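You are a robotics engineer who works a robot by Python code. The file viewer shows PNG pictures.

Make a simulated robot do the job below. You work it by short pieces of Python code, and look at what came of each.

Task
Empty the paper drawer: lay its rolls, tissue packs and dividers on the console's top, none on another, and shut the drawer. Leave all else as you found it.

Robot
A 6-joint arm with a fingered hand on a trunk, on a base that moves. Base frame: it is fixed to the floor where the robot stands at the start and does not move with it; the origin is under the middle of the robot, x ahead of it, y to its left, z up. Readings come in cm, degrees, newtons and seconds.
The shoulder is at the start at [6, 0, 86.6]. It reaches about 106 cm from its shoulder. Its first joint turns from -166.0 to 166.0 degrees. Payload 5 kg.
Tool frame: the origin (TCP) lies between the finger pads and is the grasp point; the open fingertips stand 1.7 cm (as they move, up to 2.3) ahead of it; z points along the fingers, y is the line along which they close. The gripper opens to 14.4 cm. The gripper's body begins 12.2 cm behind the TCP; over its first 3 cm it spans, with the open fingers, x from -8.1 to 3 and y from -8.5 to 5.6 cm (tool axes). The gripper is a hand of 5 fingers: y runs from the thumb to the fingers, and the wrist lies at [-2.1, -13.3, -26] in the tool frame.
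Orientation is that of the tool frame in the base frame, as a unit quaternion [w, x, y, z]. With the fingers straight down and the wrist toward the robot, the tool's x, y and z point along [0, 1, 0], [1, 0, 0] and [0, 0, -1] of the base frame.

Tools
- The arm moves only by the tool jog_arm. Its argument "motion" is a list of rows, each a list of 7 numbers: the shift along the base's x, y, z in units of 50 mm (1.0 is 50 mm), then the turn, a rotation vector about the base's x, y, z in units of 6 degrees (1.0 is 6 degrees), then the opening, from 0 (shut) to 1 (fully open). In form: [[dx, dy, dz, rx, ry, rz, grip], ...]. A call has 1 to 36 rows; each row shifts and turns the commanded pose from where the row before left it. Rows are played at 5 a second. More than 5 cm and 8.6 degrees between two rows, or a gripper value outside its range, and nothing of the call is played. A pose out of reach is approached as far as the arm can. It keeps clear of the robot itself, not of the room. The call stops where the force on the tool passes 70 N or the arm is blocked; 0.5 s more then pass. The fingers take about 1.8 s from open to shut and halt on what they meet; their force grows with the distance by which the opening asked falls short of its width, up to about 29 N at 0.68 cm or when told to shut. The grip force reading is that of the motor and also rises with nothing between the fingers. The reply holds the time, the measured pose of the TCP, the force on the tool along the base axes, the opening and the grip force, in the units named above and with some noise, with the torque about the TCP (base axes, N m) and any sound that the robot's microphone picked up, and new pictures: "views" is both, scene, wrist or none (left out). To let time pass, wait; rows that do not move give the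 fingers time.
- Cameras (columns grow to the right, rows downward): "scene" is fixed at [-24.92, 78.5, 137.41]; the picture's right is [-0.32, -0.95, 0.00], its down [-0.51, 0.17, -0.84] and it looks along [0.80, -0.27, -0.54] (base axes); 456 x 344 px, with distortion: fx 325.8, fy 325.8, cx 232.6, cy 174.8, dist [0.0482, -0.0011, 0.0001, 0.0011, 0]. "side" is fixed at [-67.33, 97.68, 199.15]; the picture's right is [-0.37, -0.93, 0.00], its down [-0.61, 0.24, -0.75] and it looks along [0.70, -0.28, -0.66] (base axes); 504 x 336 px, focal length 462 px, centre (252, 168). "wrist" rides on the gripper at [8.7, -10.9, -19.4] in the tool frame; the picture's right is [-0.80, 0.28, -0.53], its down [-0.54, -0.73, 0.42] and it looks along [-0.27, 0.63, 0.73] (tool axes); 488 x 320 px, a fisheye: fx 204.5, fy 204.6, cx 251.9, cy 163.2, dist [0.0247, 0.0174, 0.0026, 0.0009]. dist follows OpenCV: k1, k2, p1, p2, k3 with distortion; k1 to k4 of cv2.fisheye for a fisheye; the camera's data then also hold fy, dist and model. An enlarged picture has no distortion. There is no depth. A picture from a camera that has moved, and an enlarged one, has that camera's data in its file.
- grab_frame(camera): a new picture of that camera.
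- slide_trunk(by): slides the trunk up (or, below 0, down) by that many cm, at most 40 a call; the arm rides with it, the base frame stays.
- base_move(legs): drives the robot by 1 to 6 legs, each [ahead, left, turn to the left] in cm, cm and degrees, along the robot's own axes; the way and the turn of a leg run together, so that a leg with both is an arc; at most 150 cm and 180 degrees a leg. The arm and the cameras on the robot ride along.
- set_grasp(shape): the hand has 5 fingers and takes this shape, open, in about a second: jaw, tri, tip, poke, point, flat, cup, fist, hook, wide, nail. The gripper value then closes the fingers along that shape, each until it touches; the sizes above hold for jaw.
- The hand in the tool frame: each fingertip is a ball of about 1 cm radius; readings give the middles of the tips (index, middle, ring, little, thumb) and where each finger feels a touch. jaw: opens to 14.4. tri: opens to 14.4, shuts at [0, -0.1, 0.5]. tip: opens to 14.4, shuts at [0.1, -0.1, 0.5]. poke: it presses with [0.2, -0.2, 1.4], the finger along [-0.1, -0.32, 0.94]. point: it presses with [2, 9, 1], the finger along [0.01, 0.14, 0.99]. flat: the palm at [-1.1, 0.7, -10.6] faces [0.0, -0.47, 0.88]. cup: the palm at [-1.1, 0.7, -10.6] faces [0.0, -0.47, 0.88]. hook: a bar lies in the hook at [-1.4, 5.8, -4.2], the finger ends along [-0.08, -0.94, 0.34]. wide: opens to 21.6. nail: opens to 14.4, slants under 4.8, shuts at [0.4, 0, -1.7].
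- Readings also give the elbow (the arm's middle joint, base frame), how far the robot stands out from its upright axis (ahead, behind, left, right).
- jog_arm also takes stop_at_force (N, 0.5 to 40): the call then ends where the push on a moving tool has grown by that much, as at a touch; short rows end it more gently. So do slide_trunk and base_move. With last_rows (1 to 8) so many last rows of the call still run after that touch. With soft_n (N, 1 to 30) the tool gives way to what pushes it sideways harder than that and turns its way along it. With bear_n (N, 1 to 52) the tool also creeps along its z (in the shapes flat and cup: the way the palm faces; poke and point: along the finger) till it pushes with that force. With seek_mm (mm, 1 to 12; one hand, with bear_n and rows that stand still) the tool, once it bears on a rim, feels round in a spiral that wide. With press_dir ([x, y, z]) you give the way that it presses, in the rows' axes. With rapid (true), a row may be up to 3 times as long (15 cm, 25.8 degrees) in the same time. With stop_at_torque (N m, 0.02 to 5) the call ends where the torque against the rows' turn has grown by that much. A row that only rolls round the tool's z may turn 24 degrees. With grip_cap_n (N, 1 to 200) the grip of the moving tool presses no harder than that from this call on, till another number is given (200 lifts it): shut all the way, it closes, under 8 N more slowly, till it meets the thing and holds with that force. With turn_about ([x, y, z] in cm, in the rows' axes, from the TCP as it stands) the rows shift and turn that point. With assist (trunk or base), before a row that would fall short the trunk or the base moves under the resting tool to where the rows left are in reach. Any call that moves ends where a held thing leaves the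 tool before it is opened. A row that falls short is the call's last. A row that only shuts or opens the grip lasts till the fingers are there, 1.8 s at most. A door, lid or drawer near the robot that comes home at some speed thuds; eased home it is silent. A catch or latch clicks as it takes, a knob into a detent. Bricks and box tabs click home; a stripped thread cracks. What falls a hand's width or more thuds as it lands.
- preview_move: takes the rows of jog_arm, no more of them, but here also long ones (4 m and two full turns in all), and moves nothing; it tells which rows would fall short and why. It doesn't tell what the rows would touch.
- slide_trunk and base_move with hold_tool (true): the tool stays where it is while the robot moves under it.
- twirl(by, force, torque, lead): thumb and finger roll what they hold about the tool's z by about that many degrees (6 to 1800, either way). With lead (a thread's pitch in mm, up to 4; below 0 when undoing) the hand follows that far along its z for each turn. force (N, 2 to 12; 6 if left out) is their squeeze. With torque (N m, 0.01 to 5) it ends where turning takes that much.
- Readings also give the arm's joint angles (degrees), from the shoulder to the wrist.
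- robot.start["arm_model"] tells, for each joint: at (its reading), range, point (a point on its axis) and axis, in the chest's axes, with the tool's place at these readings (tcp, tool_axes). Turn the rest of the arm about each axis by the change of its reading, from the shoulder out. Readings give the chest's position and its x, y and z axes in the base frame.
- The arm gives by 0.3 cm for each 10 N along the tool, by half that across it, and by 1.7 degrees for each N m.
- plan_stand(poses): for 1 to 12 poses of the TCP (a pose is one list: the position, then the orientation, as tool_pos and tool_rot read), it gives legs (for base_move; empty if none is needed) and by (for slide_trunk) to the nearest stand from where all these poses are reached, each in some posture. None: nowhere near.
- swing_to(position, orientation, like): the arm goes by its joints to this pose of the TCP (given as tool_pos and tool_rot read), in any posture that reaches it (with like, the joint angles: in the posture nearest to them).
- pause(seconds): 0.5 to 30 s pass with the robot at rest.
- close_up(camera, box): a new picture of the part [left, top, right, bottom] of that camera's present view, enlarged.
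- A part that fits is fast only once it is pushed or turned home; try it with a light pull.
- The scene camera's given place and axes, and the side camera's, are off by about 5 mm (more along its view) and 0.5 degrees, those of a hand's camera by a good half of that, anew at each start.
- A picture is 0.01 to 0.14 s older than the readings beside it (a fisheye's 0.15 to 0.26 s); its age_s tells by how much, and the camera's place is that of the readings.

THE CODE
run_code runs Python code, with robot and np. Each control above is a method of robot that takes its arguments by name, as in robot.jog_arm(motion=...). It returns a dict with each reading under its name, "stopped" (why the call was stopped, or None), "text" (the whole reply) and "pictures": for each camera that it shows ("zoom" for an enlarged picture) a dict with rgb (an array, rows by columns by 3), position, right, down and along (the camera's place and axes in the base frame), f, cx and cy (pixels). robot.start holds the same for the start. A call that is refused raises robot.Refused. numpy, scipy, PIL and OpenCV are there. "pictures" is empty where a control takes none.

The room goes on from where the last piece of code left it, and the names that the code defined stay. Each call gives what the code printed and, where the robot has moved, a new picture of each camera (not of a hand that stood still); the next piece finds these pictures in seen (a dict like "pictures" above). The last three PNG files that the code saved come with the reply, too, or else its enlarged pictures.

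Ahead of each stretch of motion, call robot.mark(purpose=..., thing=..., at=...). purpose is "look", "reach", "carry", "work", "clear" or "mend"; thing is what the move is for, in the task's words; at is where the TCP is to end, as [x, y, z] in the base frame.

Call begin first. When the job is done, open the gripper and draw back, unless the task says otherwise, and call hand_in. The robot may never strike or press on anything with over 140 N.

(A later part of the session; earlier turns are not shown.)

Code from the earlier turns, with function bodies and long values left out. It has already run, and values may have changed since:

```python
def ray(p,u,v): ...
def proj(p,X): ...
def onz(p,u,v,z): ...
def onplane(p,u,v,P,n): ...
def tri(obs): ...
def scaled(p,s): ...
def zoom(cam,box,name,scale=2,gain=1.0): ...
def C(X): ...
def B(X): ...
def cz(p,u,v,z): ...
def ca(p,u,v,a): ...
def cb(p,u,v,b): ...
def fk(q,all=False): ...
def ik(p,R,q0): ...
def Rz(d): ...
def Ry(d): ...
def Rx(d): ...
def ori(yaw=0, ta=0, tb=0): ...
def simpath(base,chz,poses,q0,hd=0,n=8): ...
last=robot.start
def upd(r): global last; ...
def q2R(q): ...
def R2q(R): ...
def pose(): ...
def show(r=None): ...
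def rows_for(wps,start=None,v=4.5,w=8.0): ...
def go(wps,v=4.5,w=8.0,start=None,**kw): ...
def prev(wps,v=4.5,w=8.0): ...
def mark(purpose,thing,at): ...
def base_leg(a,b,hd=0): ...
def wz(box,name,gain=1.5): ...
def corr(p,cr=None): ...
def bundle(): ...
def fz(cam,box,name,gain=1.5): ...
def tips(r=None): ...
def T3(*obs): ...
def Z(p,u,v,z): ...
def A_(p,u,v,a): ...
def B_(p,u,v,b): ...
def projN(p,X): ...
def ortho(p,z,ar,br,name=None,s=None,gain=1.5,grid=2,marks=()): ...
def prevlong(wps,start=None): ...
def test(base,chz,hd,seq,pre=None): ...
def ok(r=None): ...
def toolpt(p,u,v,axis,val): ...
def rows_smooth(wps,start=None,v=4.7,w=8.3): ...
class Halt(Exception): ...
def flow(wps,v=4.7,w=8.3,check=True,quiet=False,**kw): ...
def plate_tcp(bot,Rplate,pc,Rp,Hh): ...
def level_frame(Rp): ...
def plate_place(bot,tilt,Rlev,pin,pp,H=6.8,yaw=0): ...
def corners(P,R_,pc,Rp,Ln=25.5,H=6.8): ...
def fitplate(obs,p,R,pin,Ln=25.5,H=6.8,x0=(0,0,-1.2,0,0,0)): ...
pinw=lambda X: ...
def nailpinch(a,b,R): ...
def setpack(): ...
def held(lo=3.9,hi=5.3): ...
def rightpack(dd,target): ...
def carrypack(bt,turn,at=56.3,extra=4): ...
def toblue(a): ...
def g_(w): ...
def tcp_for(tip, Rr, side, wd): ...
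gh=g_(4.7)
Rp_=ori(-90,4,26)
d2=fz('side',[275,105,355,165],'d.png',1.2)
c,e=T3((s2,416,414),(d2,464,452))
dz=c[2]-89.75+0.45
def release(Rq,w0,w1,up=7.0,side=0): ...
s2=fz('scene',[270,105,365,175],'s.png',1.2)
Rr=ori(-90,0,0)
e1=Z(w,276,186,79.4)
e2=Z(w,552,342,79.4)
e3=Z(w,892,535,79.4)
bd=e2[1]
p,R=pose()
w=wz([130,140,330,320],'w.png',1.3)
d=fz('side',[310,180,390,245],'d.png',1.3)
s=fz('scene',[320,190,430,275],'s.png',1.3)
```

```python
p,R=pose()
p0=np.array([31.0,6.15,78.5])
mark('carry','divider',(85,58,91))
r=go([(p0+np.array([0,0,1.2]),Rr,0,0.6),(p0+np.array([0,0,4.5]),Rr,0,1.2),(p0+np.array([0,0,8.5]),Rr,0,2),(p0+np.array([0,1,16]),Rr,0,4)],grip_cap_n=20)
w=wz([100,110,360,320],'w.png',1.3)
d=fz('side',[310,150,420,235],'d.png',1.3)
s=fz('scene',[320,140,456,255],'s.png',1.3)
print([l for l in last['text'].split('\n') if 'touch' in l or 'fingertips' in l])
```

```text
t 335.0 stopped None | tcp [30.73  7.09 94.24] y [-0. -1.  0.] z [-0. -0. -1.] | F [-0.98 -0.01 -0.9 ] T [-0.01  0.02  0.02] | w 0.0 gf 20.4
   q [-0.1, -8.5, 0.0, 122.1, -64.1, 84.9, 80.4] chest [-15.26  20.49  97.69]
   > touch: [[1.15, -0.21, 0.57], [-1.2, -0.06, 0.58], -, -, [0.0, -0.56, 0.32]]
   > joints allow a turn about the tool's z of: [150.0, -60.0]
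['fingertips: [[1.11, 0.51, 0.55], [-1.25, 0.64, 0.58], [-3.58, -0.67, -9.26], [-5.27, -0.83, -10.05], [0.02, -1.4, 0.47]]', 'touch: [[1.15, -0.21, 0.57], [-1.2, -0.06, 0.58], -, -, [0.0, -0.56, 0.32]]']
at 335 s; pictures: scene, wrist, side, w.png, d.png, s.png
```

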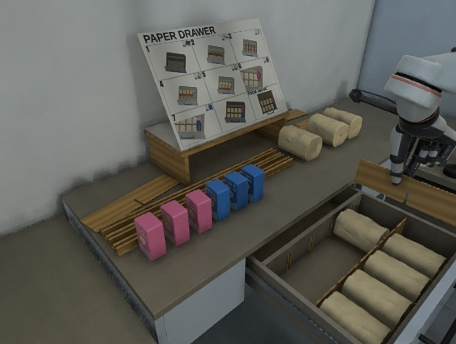

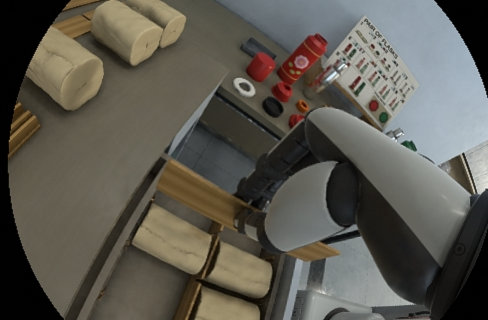

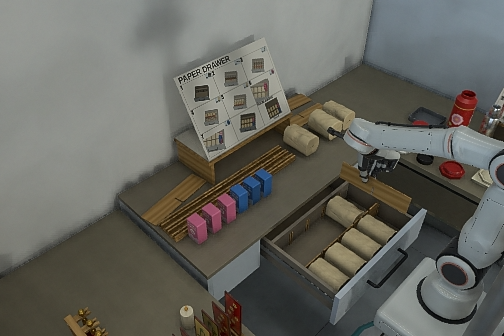

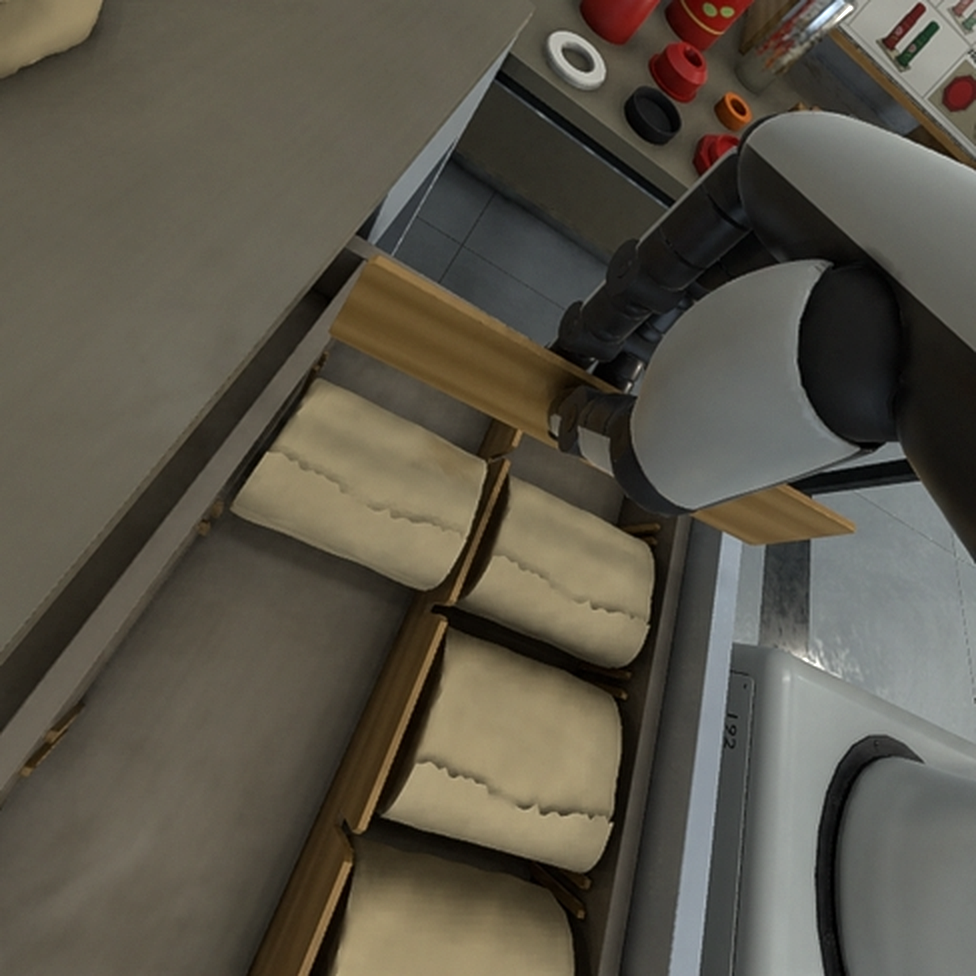

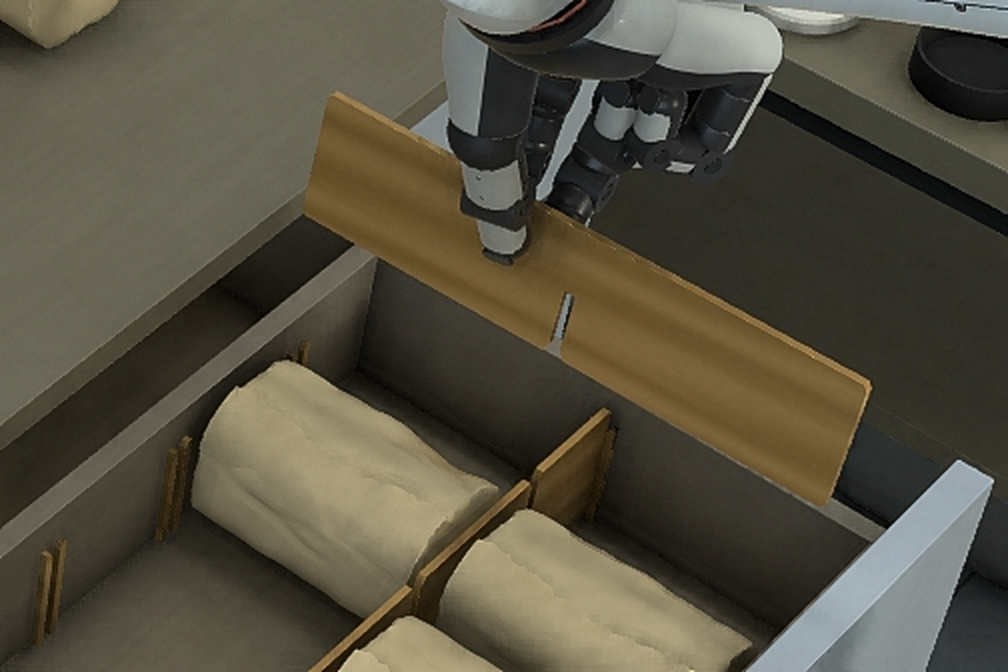

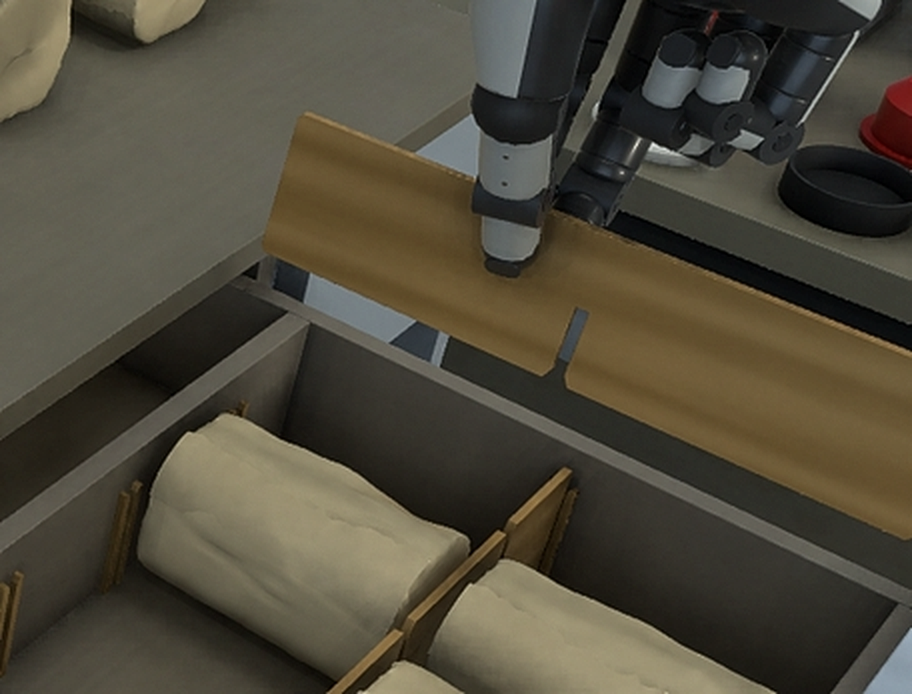

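```python
p,R=pose()
cs=[T3((w,376,257),(d,335,93),(s,305,114)),T3((w,329,334),(d,302,213),(s,263,247)),T3((w,856,528),(d,870,383)),T3((w,748,545),(d,825,507),(s,908,540))]
for X,e in cs: print(np.round(X,2),e,np.round(R.T@(X-p),2))
CT=np.array([R.T@(X-p) for X,e in cs])
ex=(CT[0]+CT[1]-CT[2]-CT[3]); ex/=np.linalg.norm(ex)
ez=(CT[1]+CT[3]-CT[0]-CT[2]); ez-=ex*(ex@ez); ez/=np.linalg.norm(ez)
ey=np.cross(ez,ex)
Rpt=np.column_stack([ex,ey,ez]); ct=CT.mean(0)
print(Rpt.round(3),ct.round(2))
def place_pose(bot,tilt,yaw=0):
    Rpl=ori(yaw,tilt,0)
    Rt=Rpl@Rpt.T
    bt=ct+ez*3.5
    return np.array(bot,float)-Rt@bt,Rt
for tilt in (35,40,45):
    PT,RT=place_pose((88.3,55.6,86.3),tilt)
    print(tilt,PT.round(1),(PT+RT@np.array([-2.1,-13.3,-26])).round(1),(PT+RT@np.array([8.7,-10.9,-19.4])).round(1),prevlong([(PT,RT,0)]))
```

```text
[40.44  7.68 95.34] [0.02, 0.05, 0.03] [ 9.71 -0.61 -1.13]
[40.56  8.47 88.74] [0.02, 0.05, 0.03] [ 9.84 -1.42  5.46]
[14.57  6.69 95.1 ] [0.01, 0.01] [-16.16   0.44  -0.81]
[14.67  7.24 88.09] [0.08, 0.11, 0.05] [-16.04  -0.13   6.19]
[[ 1.    0.05  0.02]
 [-0.04  0.99 -0.1 ]
 [-0.02  0.1   0.99]] [-3.16 -0.43  2.43]
35 [85.2 58.8 91.3] [ 58.1  57.8 102.3] [64.7 68.4 99. ] (3, 'would fall short: row 3 (row 3: the arm is stretched; short by 0.3 cm and 0.0 degrees; no clear posture reaches the last pose from here; it does with the base 10.0 cm ahead and 0.0 to the left; with assist the robot looks for a place from which the rows are in reach)')
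40 [84.8 58.8 91. ] [56.8 57.8 99.6] [63.7 68.4 96.9] (3, 'every row is in reach')
45 [84.4 58.8 90.7] [55.7 57.8 96.8] [62.8 68.4 94.7] (3, 'every row is in reach')
at 335 s; pictures: scene, wrist, side
```

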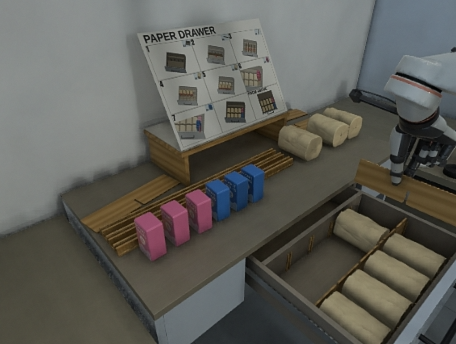

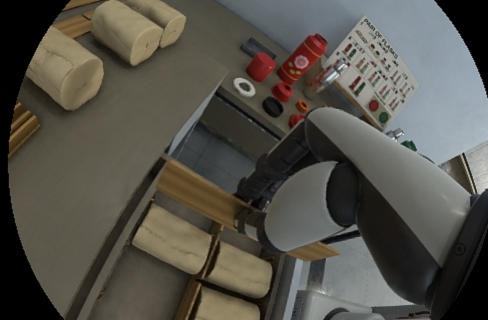

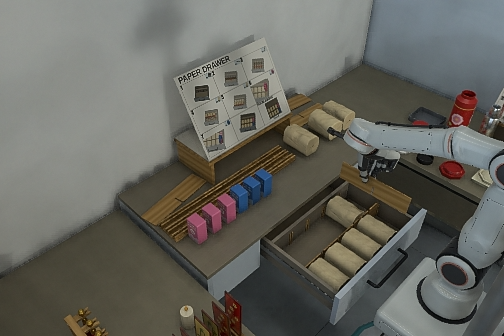

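```python
am=robot.start['arm_model']
print(am)
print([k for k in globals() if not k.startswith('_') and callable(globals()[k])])
print(last.keys())
```

```text
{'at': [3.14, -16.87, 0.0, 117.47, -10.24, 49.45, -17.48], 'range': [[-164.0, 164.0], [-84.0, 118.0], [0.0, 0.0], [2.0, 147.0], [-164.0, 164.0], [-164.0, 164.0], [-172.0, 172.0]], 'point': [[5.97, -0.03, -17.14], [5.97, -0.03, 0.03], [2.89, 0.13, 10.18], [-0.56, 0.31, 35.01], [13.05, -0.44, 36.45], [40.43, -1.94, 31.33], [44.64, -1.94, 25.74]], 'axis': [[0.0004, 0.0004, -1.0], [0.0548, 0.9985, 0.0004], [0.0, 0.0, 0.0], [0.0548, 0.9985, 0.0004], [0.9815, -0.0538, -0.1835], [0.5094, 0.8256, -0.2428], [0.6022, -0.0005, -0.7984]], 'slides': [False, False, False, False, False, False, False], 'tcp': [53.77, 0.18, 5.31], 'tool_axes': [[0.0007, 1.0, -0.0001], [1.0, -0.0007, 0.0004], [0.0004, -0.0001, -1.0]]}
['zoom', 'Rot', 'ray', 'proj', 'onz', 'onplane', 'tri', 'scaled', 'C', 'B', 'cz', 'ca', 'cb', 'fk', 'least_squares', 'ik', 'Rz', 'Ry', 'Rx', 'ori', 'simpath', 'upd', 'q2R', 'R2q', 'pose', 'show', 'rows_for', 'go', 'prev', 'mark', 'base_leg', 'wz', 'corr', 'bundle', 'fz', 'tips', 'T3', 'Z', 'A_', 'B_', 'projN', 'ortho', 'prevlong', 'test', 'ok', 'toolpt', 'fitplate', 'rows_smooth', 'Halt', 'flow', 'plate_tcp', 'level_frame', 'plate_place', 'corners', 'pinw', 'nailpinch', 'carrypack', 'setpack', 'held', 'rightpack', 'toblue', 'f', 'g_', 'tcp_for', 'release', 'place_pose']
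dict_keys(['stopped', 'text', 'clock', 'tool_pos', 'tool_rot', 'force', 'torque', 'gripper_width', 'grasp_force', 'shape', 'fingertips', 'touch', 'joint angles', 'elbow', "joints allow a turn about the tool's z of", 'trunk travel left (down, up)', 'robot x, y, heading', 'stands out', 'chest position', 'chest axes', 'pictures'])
at 335 s; pictures: none, as the robot has not moved
```

```python
def place_pose(bot,tilt,yaw=0):
    Rpl=Rz(yaw)@ori(0,tilt,0)
    Rt=Rpl@Rpt.T
    bt=ct+ez*3.5
    return np.array(bot,float)-Rt@bt,Rt
print(Rz(8).round(2))
PT,RT=place_pose((86.8,56.3,86.2),32,8)
print(PT.round(1),(PT+RT@np.array([-2.1,-13.3,-26])).round(1),(PT+RT@np.array([-2.1,-9.1,-20.4])).round(1),(PT+RT@np.array([8.7,-10.9,-19.4])).round(1))
for c in CT: print((PT+RT@c).round(1))
W=[((35,18,102),ori(-62,4,0),0),((50,45,106),ori(-15,22,0),0),((68,60,104),RT,0),(PT+np.array([-4,1.8,7]),RT,0,3.5),(PT+np.array([-1,1.4,3]),RT,0,2.2),(PT+np.array([-0.3,0.7,1.5]),RT,0,1.2)]
prev(W)
```

```text
[[ 0.99 -0.14  0.  ]
 [ 0.14  0.99  0.  ]
 [ 0.    0.    1.  ]]
[83.5 59.1 91.4] [ 57.4  54.4 103.8] [ 64.1  55.  101.9] [ 62.3  65.7 100.2]
[81.5 68.6 92. ]
[84.8 69.1 86.3]
[84.9 42.9 92.1]
[88.7 43.5 86.2]
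26 every row is in reach
fingertips at the last pose, as now bent (base frame): [[53.2, 89.2, 92.8], [54.4, 87.2, 92.8], [49.4, 81.6, 99.9], [49.7, 79.9, 100.3], [52.3, 87.4, 91.8]]
at 335 s; pictures: scene, wrist, side
```

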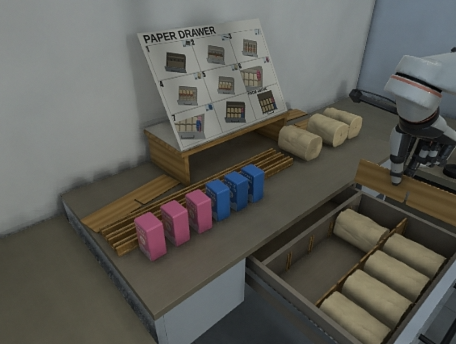

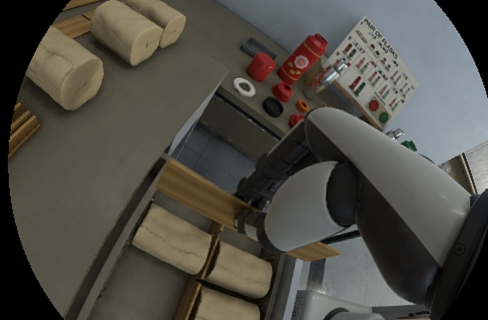

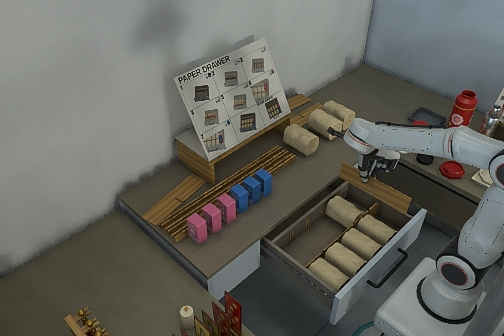

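```python
mark('carry','divider',PT)
r=flow(W)
w=wz([60,60,400,320],'w.png',1.5)
d=fz('side',[105,140,245,250],'d.png',1.3)
s=fz('scene',[40,110,220,260],'s.png',1.3)
print([l for l in last['text'].split('\n') if 'touch' in l or 'fingertips' in l])
```

```text
t 341.6 stopped None | tcp [83.37 59.89 92.89] y [0.79 0.07 0.61] z [ 0.61  0.07 -0.79] | F [ 0.25 -0.43 -0.9 ] T [ 0.01  0.03 -0.01] | w 0.0 gf 19.3
   q [-27.6, 64.7, 0.0, 36.0, -82.5, 25.3, 75.4] chest [-15.07  20.55  97.62]
   > touch: [[1.2, -0.22, 0.61], [-1.33, -0.13, 0.49], -, -, [-0.01, -0.56, 0.5]]
   > joints allow a turn about the tool's z of: [10.0, -10.0]
['fingertips: [[1.11, 0.51, 0.55], [-1.21, 0.55, 0.58], [-3.58, -0.67, -9.26], [-5.27, -0.83, -10.05], [0.02, -1.4, 0.47]]', 'touch: [[1.2, -0.22, 0.61], [-1.33, -0.13, 0.49], -, -, [-0.01, -0.56, 0.5]]']
at 342 s; pictures: scene, wrist, side, w.png, d.png, s.png
```

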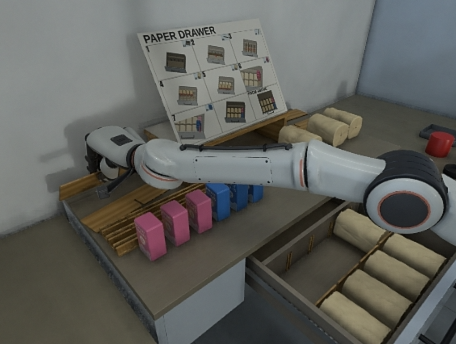

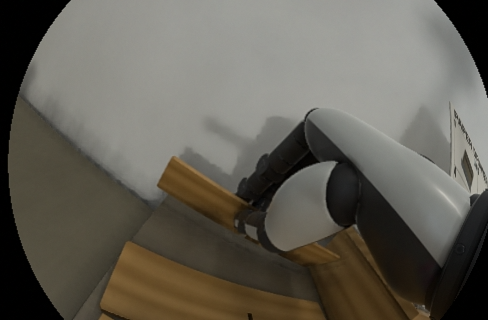

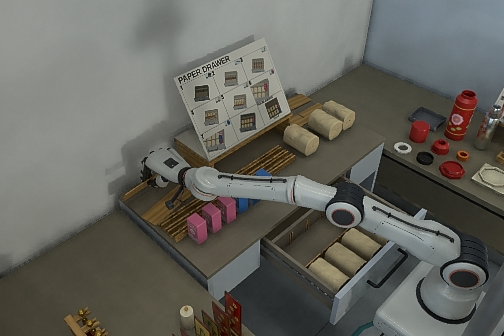

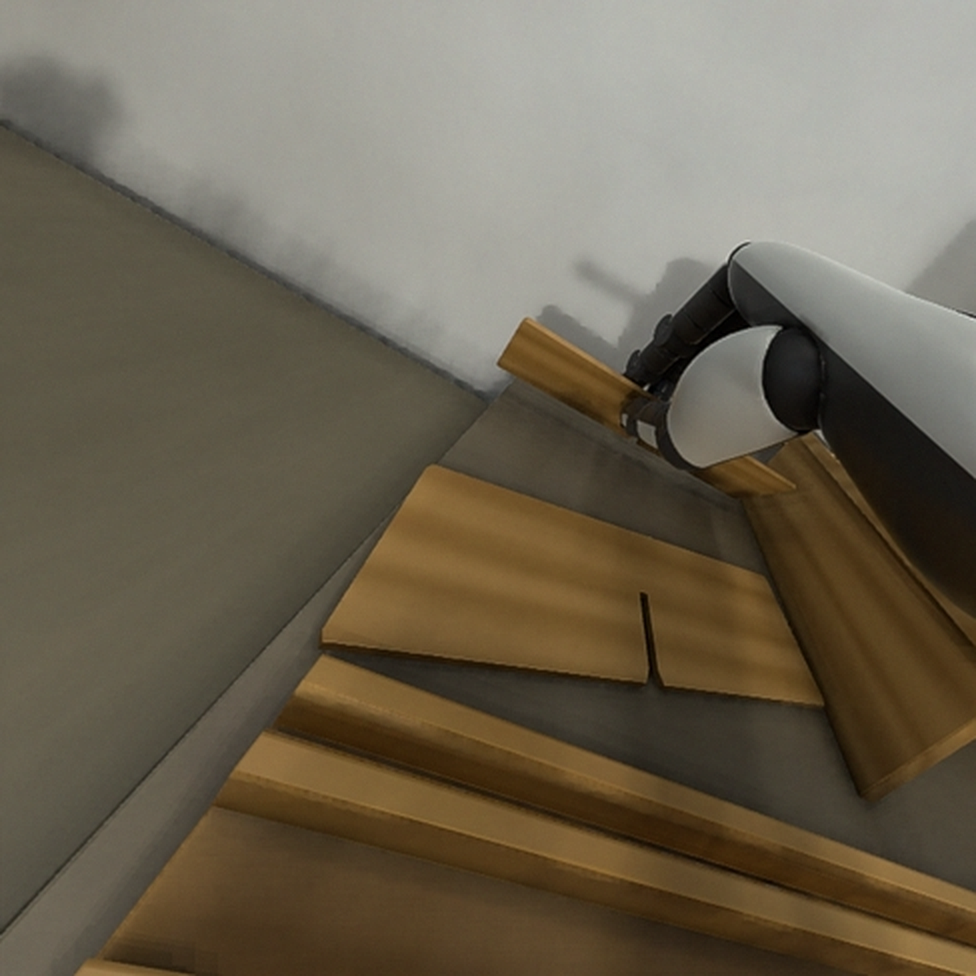

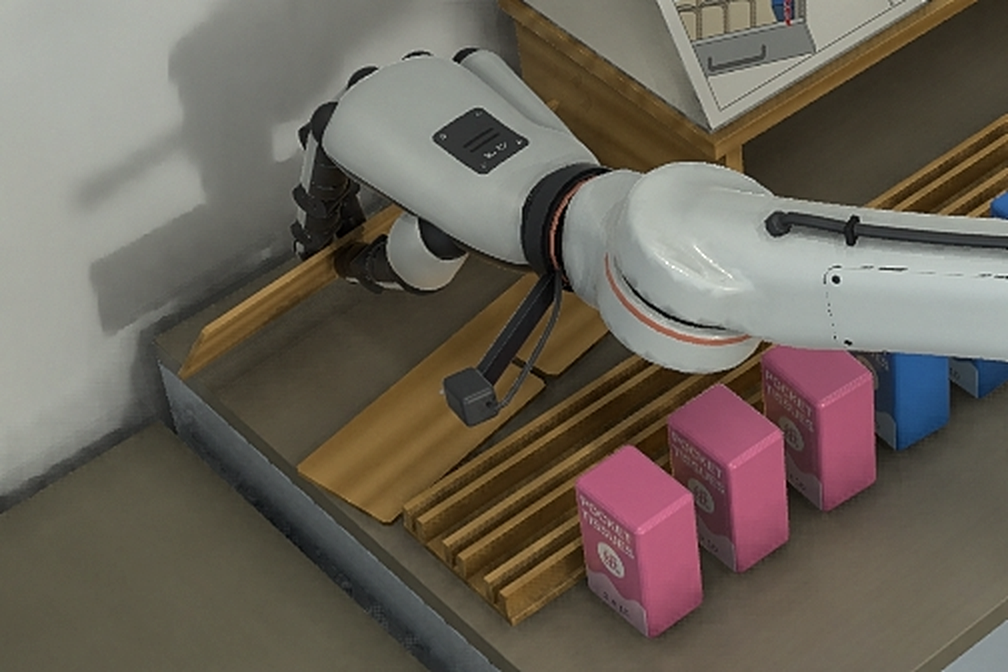

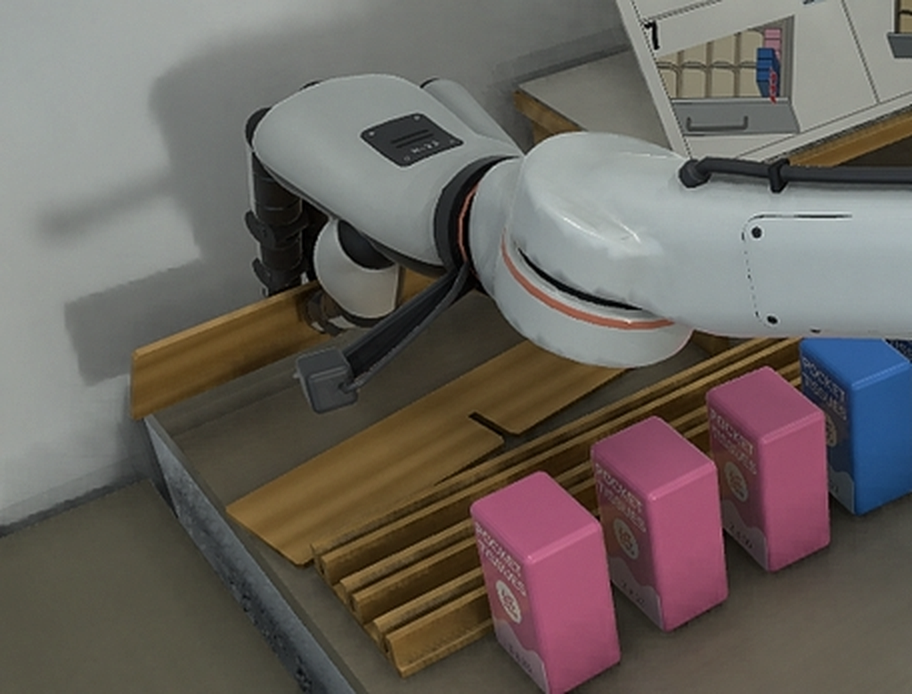

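```python
p,R=pose()
cs=[T3((w,528,319),(d,203,328),(s,135,353)),T3((w,498,364),(d,181,376),(s,132,417)),T3((w,796,488),(d,556,102))]
for X,e in cs: print(np.round(X,2),e,np.round(R.T@(X-p),2))
w2=wz([270,215,380,300],'w.png',1.8)
print(Z(w,433,465,86.4),Z(w,765,578,86.4),Z(w,742,500,86),Z(w,866,797,86))
print(T3((d,690,372),(s,610,366)))
```

```text
[82.08 69.3  93.51] [0.11, 0.1, 0.03] [ 9.5   0.01 -0.63]
[85.23 69.87 87.89] [0.23, 0.18, 0.08] [ 9.69 -0.92  5.77]
[84.06 43.62 93.  ] [0.15, 0.15] [-16.25  -0.5   -0.79]
[76.18 68.47 86.4 ] [80.64 43.09 86.4 ] [89.78 41.18 86.  ] [71.1  40.93 86.  ]
(array([ 55.94,  56.62, 100.26]), [0.27, 0.27])
at 342 s; pictures: w.png
```

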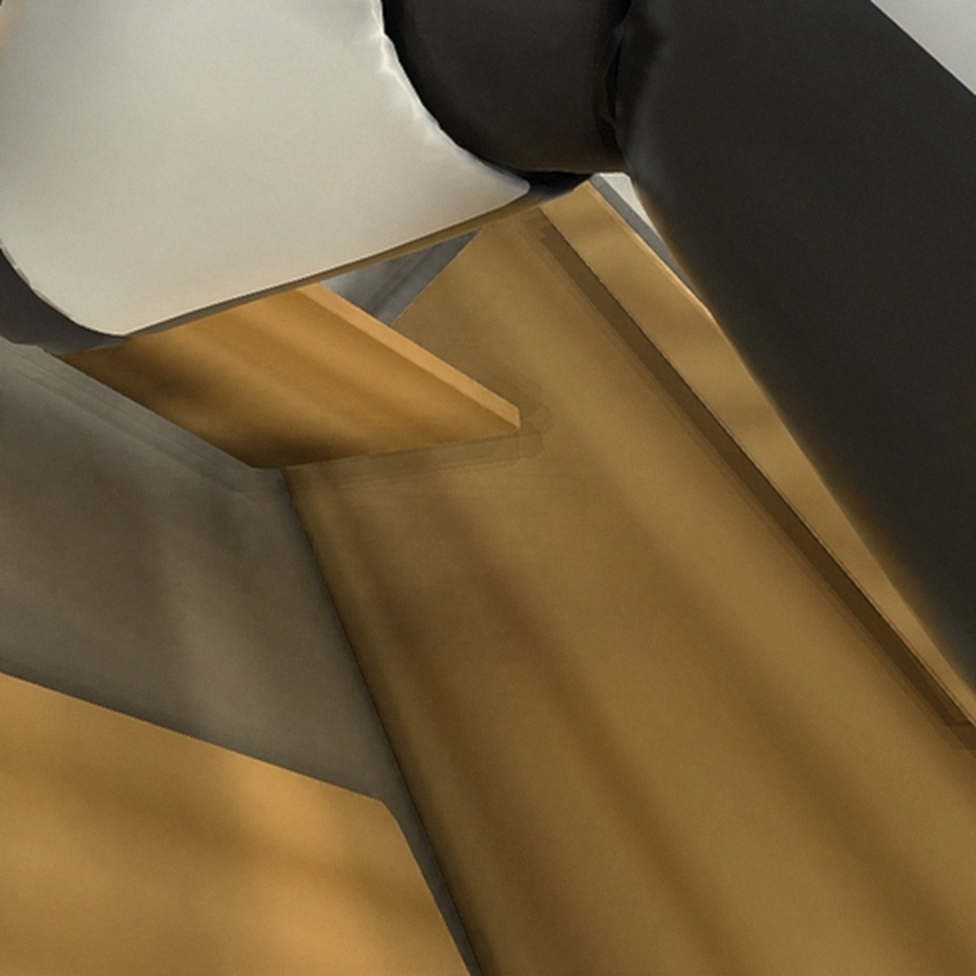

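```python
p,R=pose()
P1=p+np.array([1.1,-0.7,-0.9]); P2=p+np.array([1.15,-0.75,-2.0])
prev([(P1,RT,0),(P2,RT,0)])
mark('carry','divider',P2)
r=go([(P1,RT,0,0.7),(P2,RT,0,0.35)],stop_at_force=2.0)
p,R=pose()
if p[2]<91.9:
    mark('clear','divider',p+np.array([-6,-0.5,6]))
    r=go([(p+np.array([-0.1,0,-0.1]),RT,g_(1.0)),(p+np.array([-0.4,-0.05,-0.4]),RT,g_(1.7)),(p+np.array([-0.9,-0.1,-0.8]),RT,g_(1.7),0.35),(p+np.array([-3.4,-0.3,1.2]),RT,g_(1.7),0.8),(p+np.array([-6,-0.5,6]),RT,g_(1.7),2.5)])
w=wz([60,60,400,320],'w.png',1.5)
d=fz('side',[105,140,245,250],'d.png',1.3)
s=fz('scene',[40,110,220,260],'s.png',1.3)
```

```text
2 every row is in reach
fingertips at the last pose, as now bent (base frame): [[54.5, 89.0, 90.7], [55.7, 86.8, 90.7], [50.8, 81.4, 97.8], [51.0, 79.7, 98.2], [53.7, 87.2, 89.7]]
t 343.7 stopped stopped in row 7: the force on the tool changed by as much as was asked; the commanded pose now lies on the row's line, as far along as the tool got | tcp [84.46 58.97 91.33] y [0.79 0.07 0.61] z [ 0.61  0.07 -0.79] | F [-0.37  0.92  0.9 ] T [-0.02 -0.06 -0.02] | w 0.0 gf 20.4
   q [-26.5, 67.8, 0.0, 32.4, -80.8, 24.3, 73.8] chest [-15.07  20.55  97.62]
   > touch: [[1.19, -0.18, 0.57], [-1.04, -0.1, 0.51], -, -, [0.04, -0.67, 0.38]]
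   > joints allow a turn about the tool's z of: [10.0, -10.0]
   > stopped in row 7: the force on the tool changed by as much as was asked; the commanded pose now lies on the row's line, as far along as the tool got
t 346.6 stopped None | tcp [78.51 58.5  97.48] y [0.79 0.06 0.61] z [ 0.61  0.06 -0.79] | F [ 1.18 -0.29 -0.8 ] T [ 0.02 -0.01 -0.02] | w 1.89 gf 0.0
   q [-28.6, 49.4, 0.0, 56.7, -95.8, 26.3, 89.6] chest [-15.09  20.54  97.62]
   > joints allow a turn about the tool's z of: [40.0, -20.0]
at 347 s; pictures: scene, wrist, side, w.png, d.png, s.png
```

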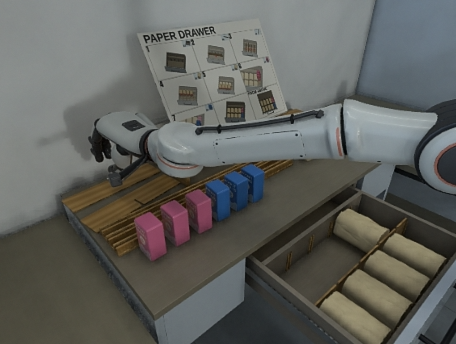

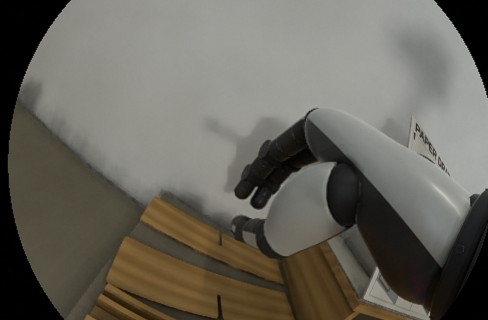

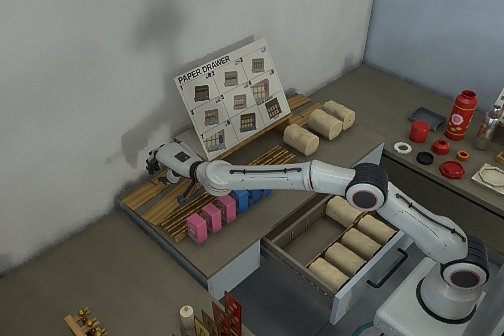

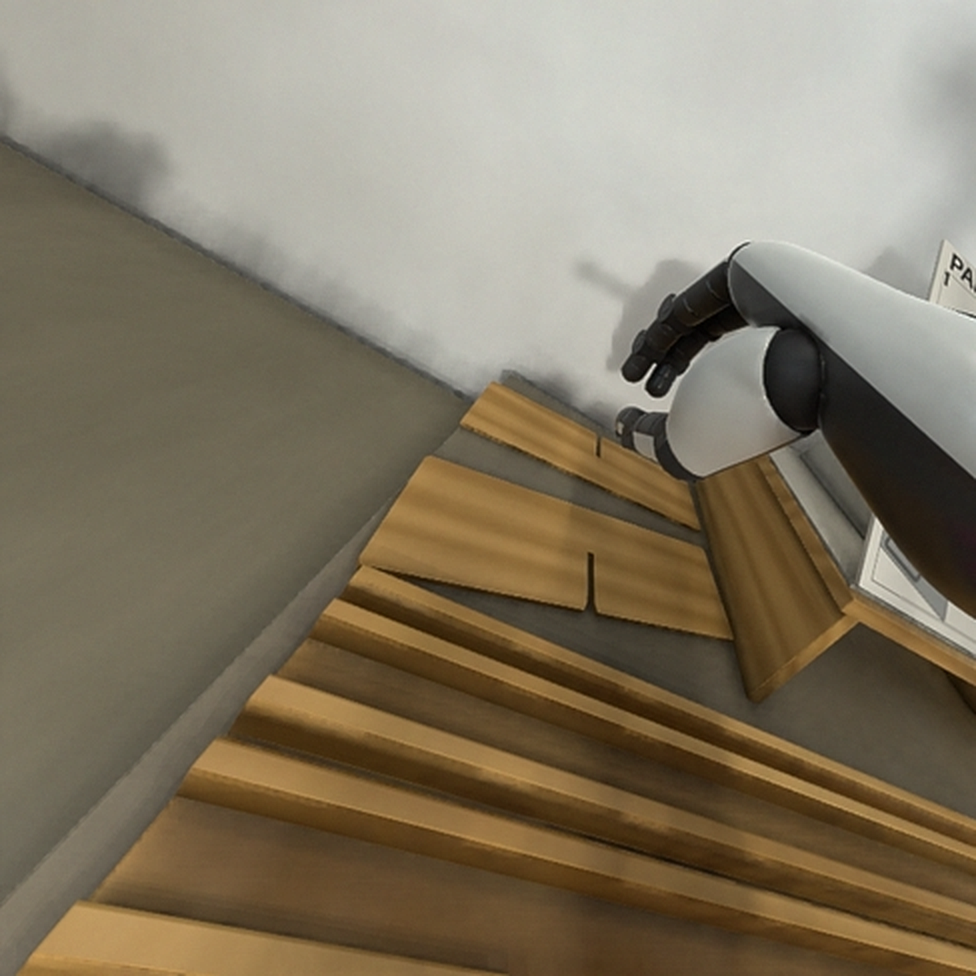

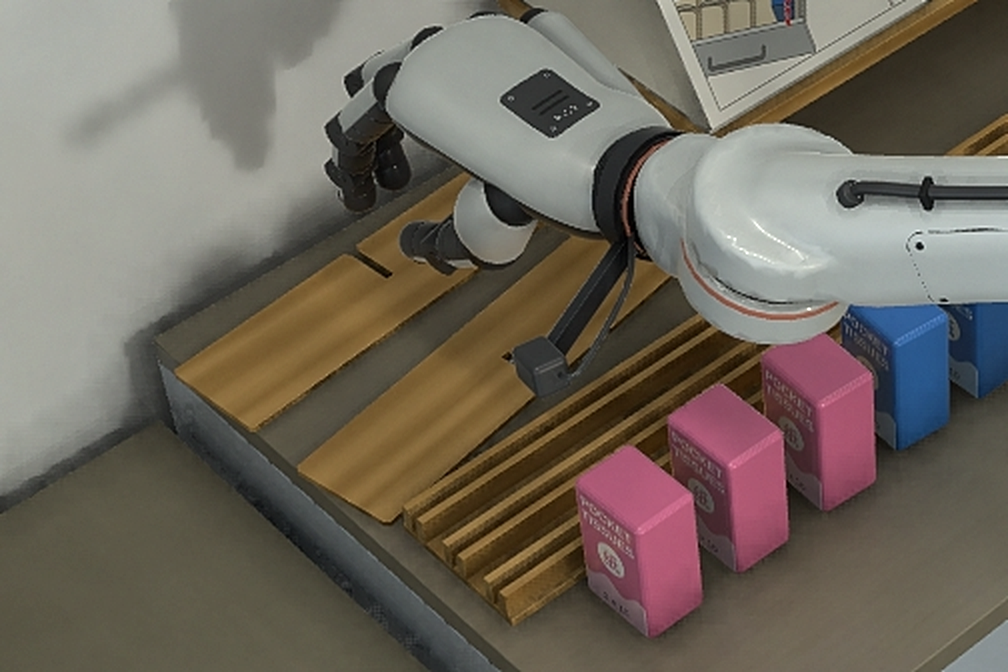

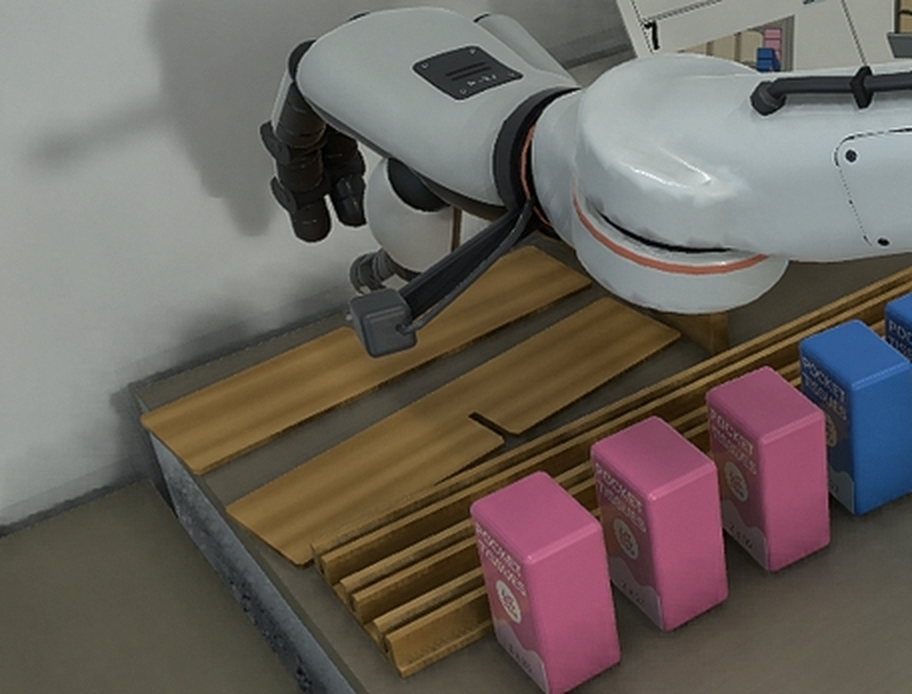

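```python
w2=wz([230,220,330,320],'w.png',1.8)
print('D1 corners',Z(w,495,383,86.4),Z(w,459,424,86.4),Z(w,700,530,86.4),'nb',Z(w,706,547,86.4))
Rr=ori(-90,0,2)
mark('reach','roll',(34.4,10.8,77.4))
r=flow([((66,56,103.5),ori(0,30,0),g_(4)),((46,34,102.5),ori(-45,12,0),g_(8)),((35.5,13,92),Rr,g_(9.4)),((34.4,10.8,83),Rr,g_(9.4),3.5)])
w=wz([130,140,330,320],'w.png',1.3)
d=fz('side',[310,180,390,245],'d.png',1.3)
s=fz('scene',[320,190,430,275],'s.png',1.3)
for t in tips(): print(np.round(C(t),2))
```

```text
D1 corners [86.77 68.8  86.4 ] [79.79 68.48 86.4 ] [82.84 42.83 86.4 ] nb [81.13 42.49 86.4 ]
t 351.9 stopped None | tcp [34.44 11.03 82.81] y [-0.   -1.   -0.04] z [ 0.    0.04 -1.  ] | F [0.28 0.64 0.1 ] T [ 0.   -0.02  0.03] | w 9.07 gf 0.0
   q [-4.0, 5.7, 0.0, 123.8, -60.6, 71.2, 98.5] chest [-15.18  20.53  97.77]
   > joints allow a turn about the tool's z of: [140.0, -60.0]
[35.71  5.29 81.94]
[33.28  5.32 81.99]
[30.85 11.74 90.72]
[29.23 11.91 91.57]
[34.47 16.8  82.64]
at 352 s; pictures: scene, wrist, side, w.png, d.png, s.png
```

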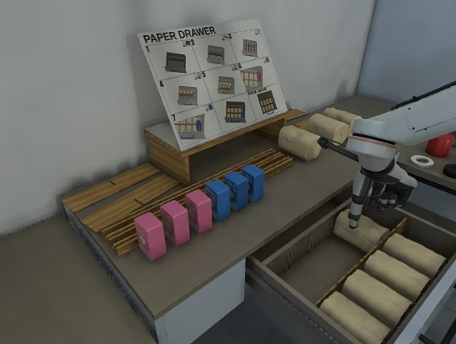

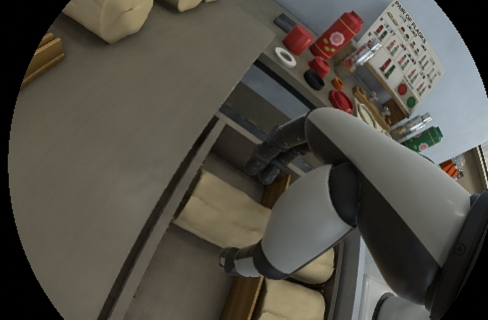

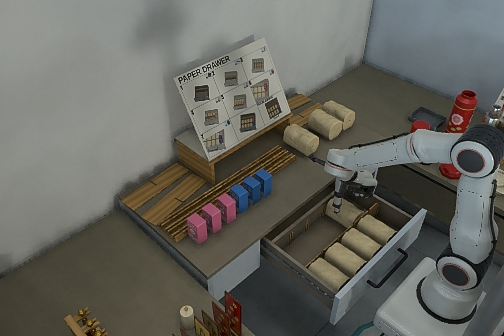

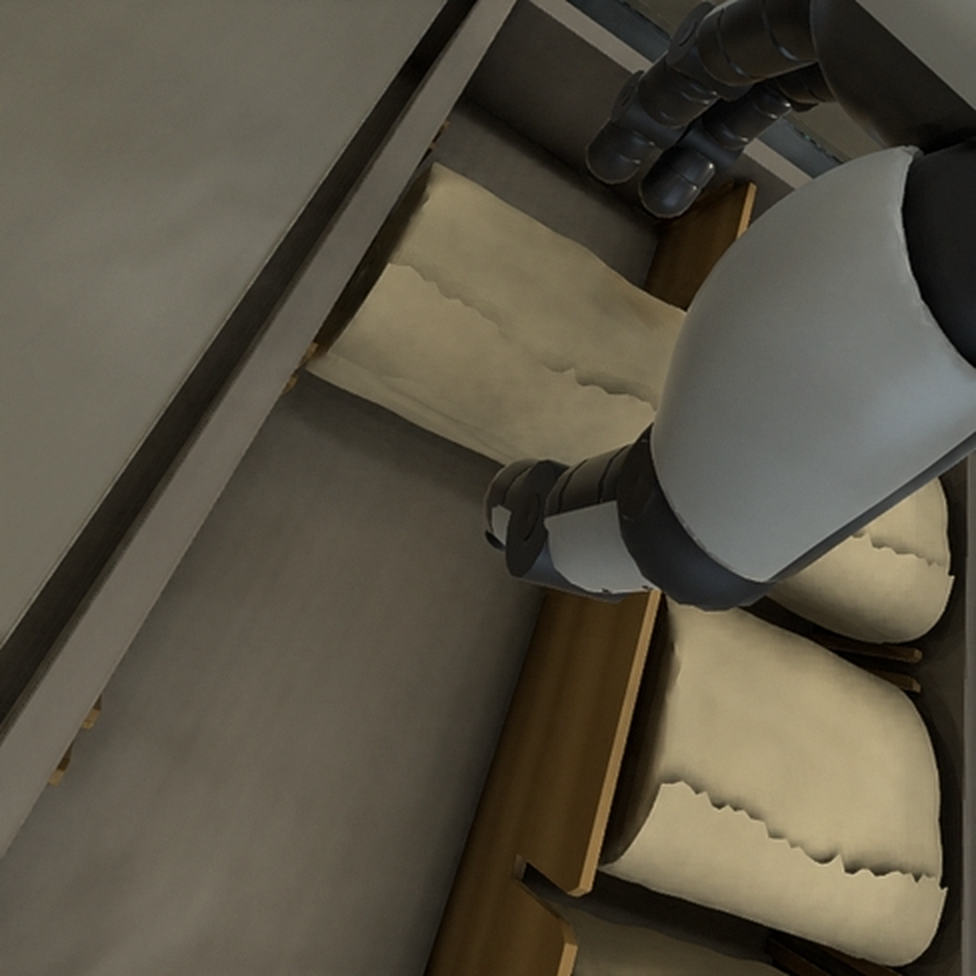

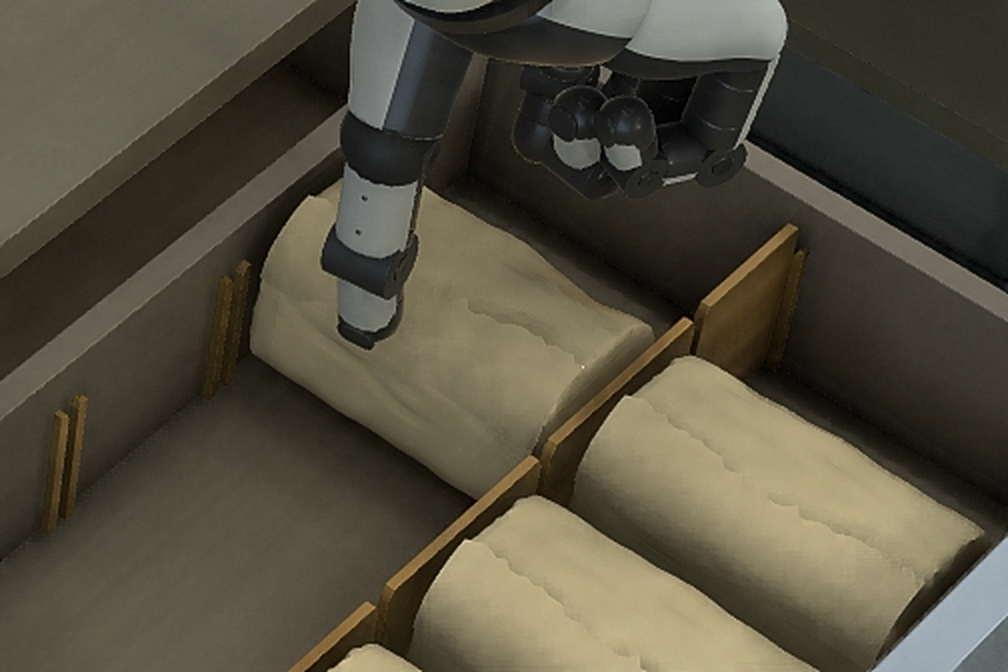

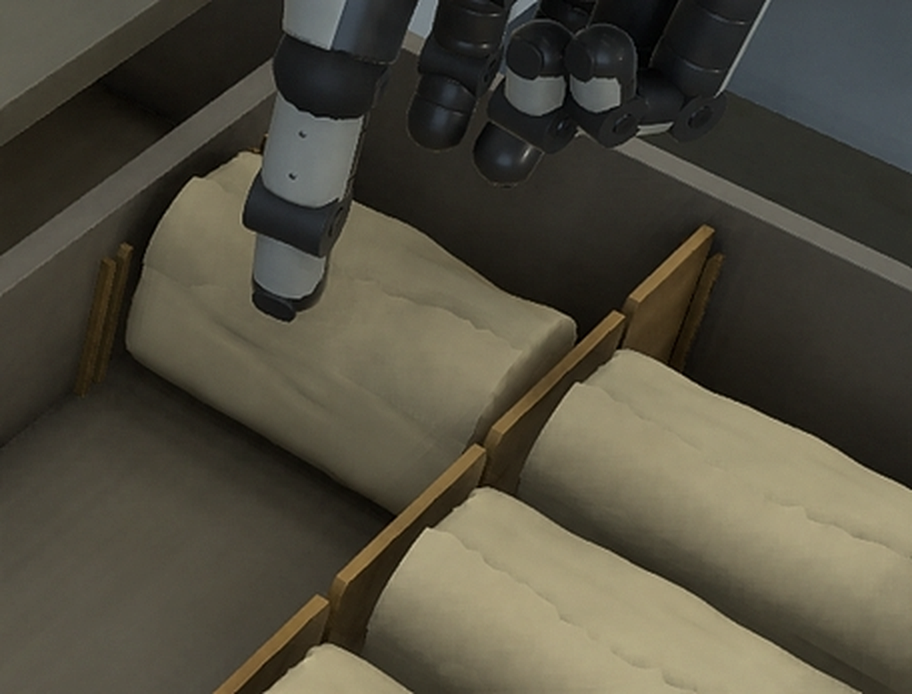

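```python
PG=np.array([34.4,10.5,77.1]); gh=g_(5.7)
mark('reach','roll',PG)
r=go([(PG+np.array([0,0.1,2]),Rr,g_(9.4),2),(PG,Rr,g_(9.3),1.0)])
r=go([(PG,Rr,gh),(PG,Rr,gh),(PG,Rr,gh)],grip_cap_n=4.5)
print([l for l in last['text'].split('\n') if 'touch' in l or 'fingertips' in l])
if last['grasp_force']>2.5:
    PL=np.array([51.0,20.2,90.7])
    mark('carry','roll',PL)
    r=flow([(PG+np.array([0,0,1.6]),Rr,gh,1.0),(PG+np.array([0,0.5,9]),Rr,gh,3),((35.5,13,94),Rr,gh),((46,19,95),Rr,gh,3.5),(PL+np.array([0,0,3.2]),Rr,gh,2.5),(PL+np.array([0,0,1.2]),Rr,gh,1.3)])
w=wz([130,140,330,320],'w.png',1.3)
d2=fz('side',[245,135,335,205],'d.png',1.2)
s2=fz('scene',[235,135,345,220],'s.png',1.2)
```

```text
t 353.3 stopped None | tcp [34.39 10.57 77.04] y [-0.   -1.   -0.03] z [-0.    0.03 -1.  ] | F [-0.39  0.6  -0.1 ] T [0.03 0.02 0.03] | w 9.17 gf 0.0
   q [-3.5, 12.0, 0.0, 125.9, -62.3, 63.9, 107.2] chest [-15.17  20.53  97.77]
   > joints allow a turn about the tool's z of: [140.0, -60.0]
t 354.3 stopped None | tcp [34.27 10.33 77.19] y [-0.   -1.   -0.03] z [-0.    0.03 -1.  ] | F [0.11 0.5  0.6 ] T [ 0.04 -0.02 -0.02] | w 6.85 gf 4.0
   q [-3.2, 11.9, 0.0, 125.9, -62.3, 63.8, 107.0] chest [-15.18  20.53  97.77]
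   > mean force: [0.13, 0.21, -0.12]
   > joints allow a turn about the tool's z of: [140.0, -60.0]
['fingertips: [[1.19, 4.39, 0.6], [-1.22, 4.4, 0.5], [-3.51, -0.99, -8.35], [-5.07, -1.1, -9.12], [0.02, -4.55, 0.36]]']
t 358.4 stopped None | tcp [51.1  20.19 92.01] y [ 0.01 -1.   -0.04] z [-0.    0.04 -1.  ] | F [-0.71 -0.13 -1.5 ] T [-0.05  0.01  0.  ] | w 6.28 gf 4.4
   q [-11.6, 26.1, 0.0, 82.1, -64.0, 97.6, 79.7] chest [-15.13  20.55  97.77]
   > joints allow a turn about the tool's z of: [50.0, -80.0]
at 358 s; pictures: scene, wrist, side, w.png, d.png, s.png
```

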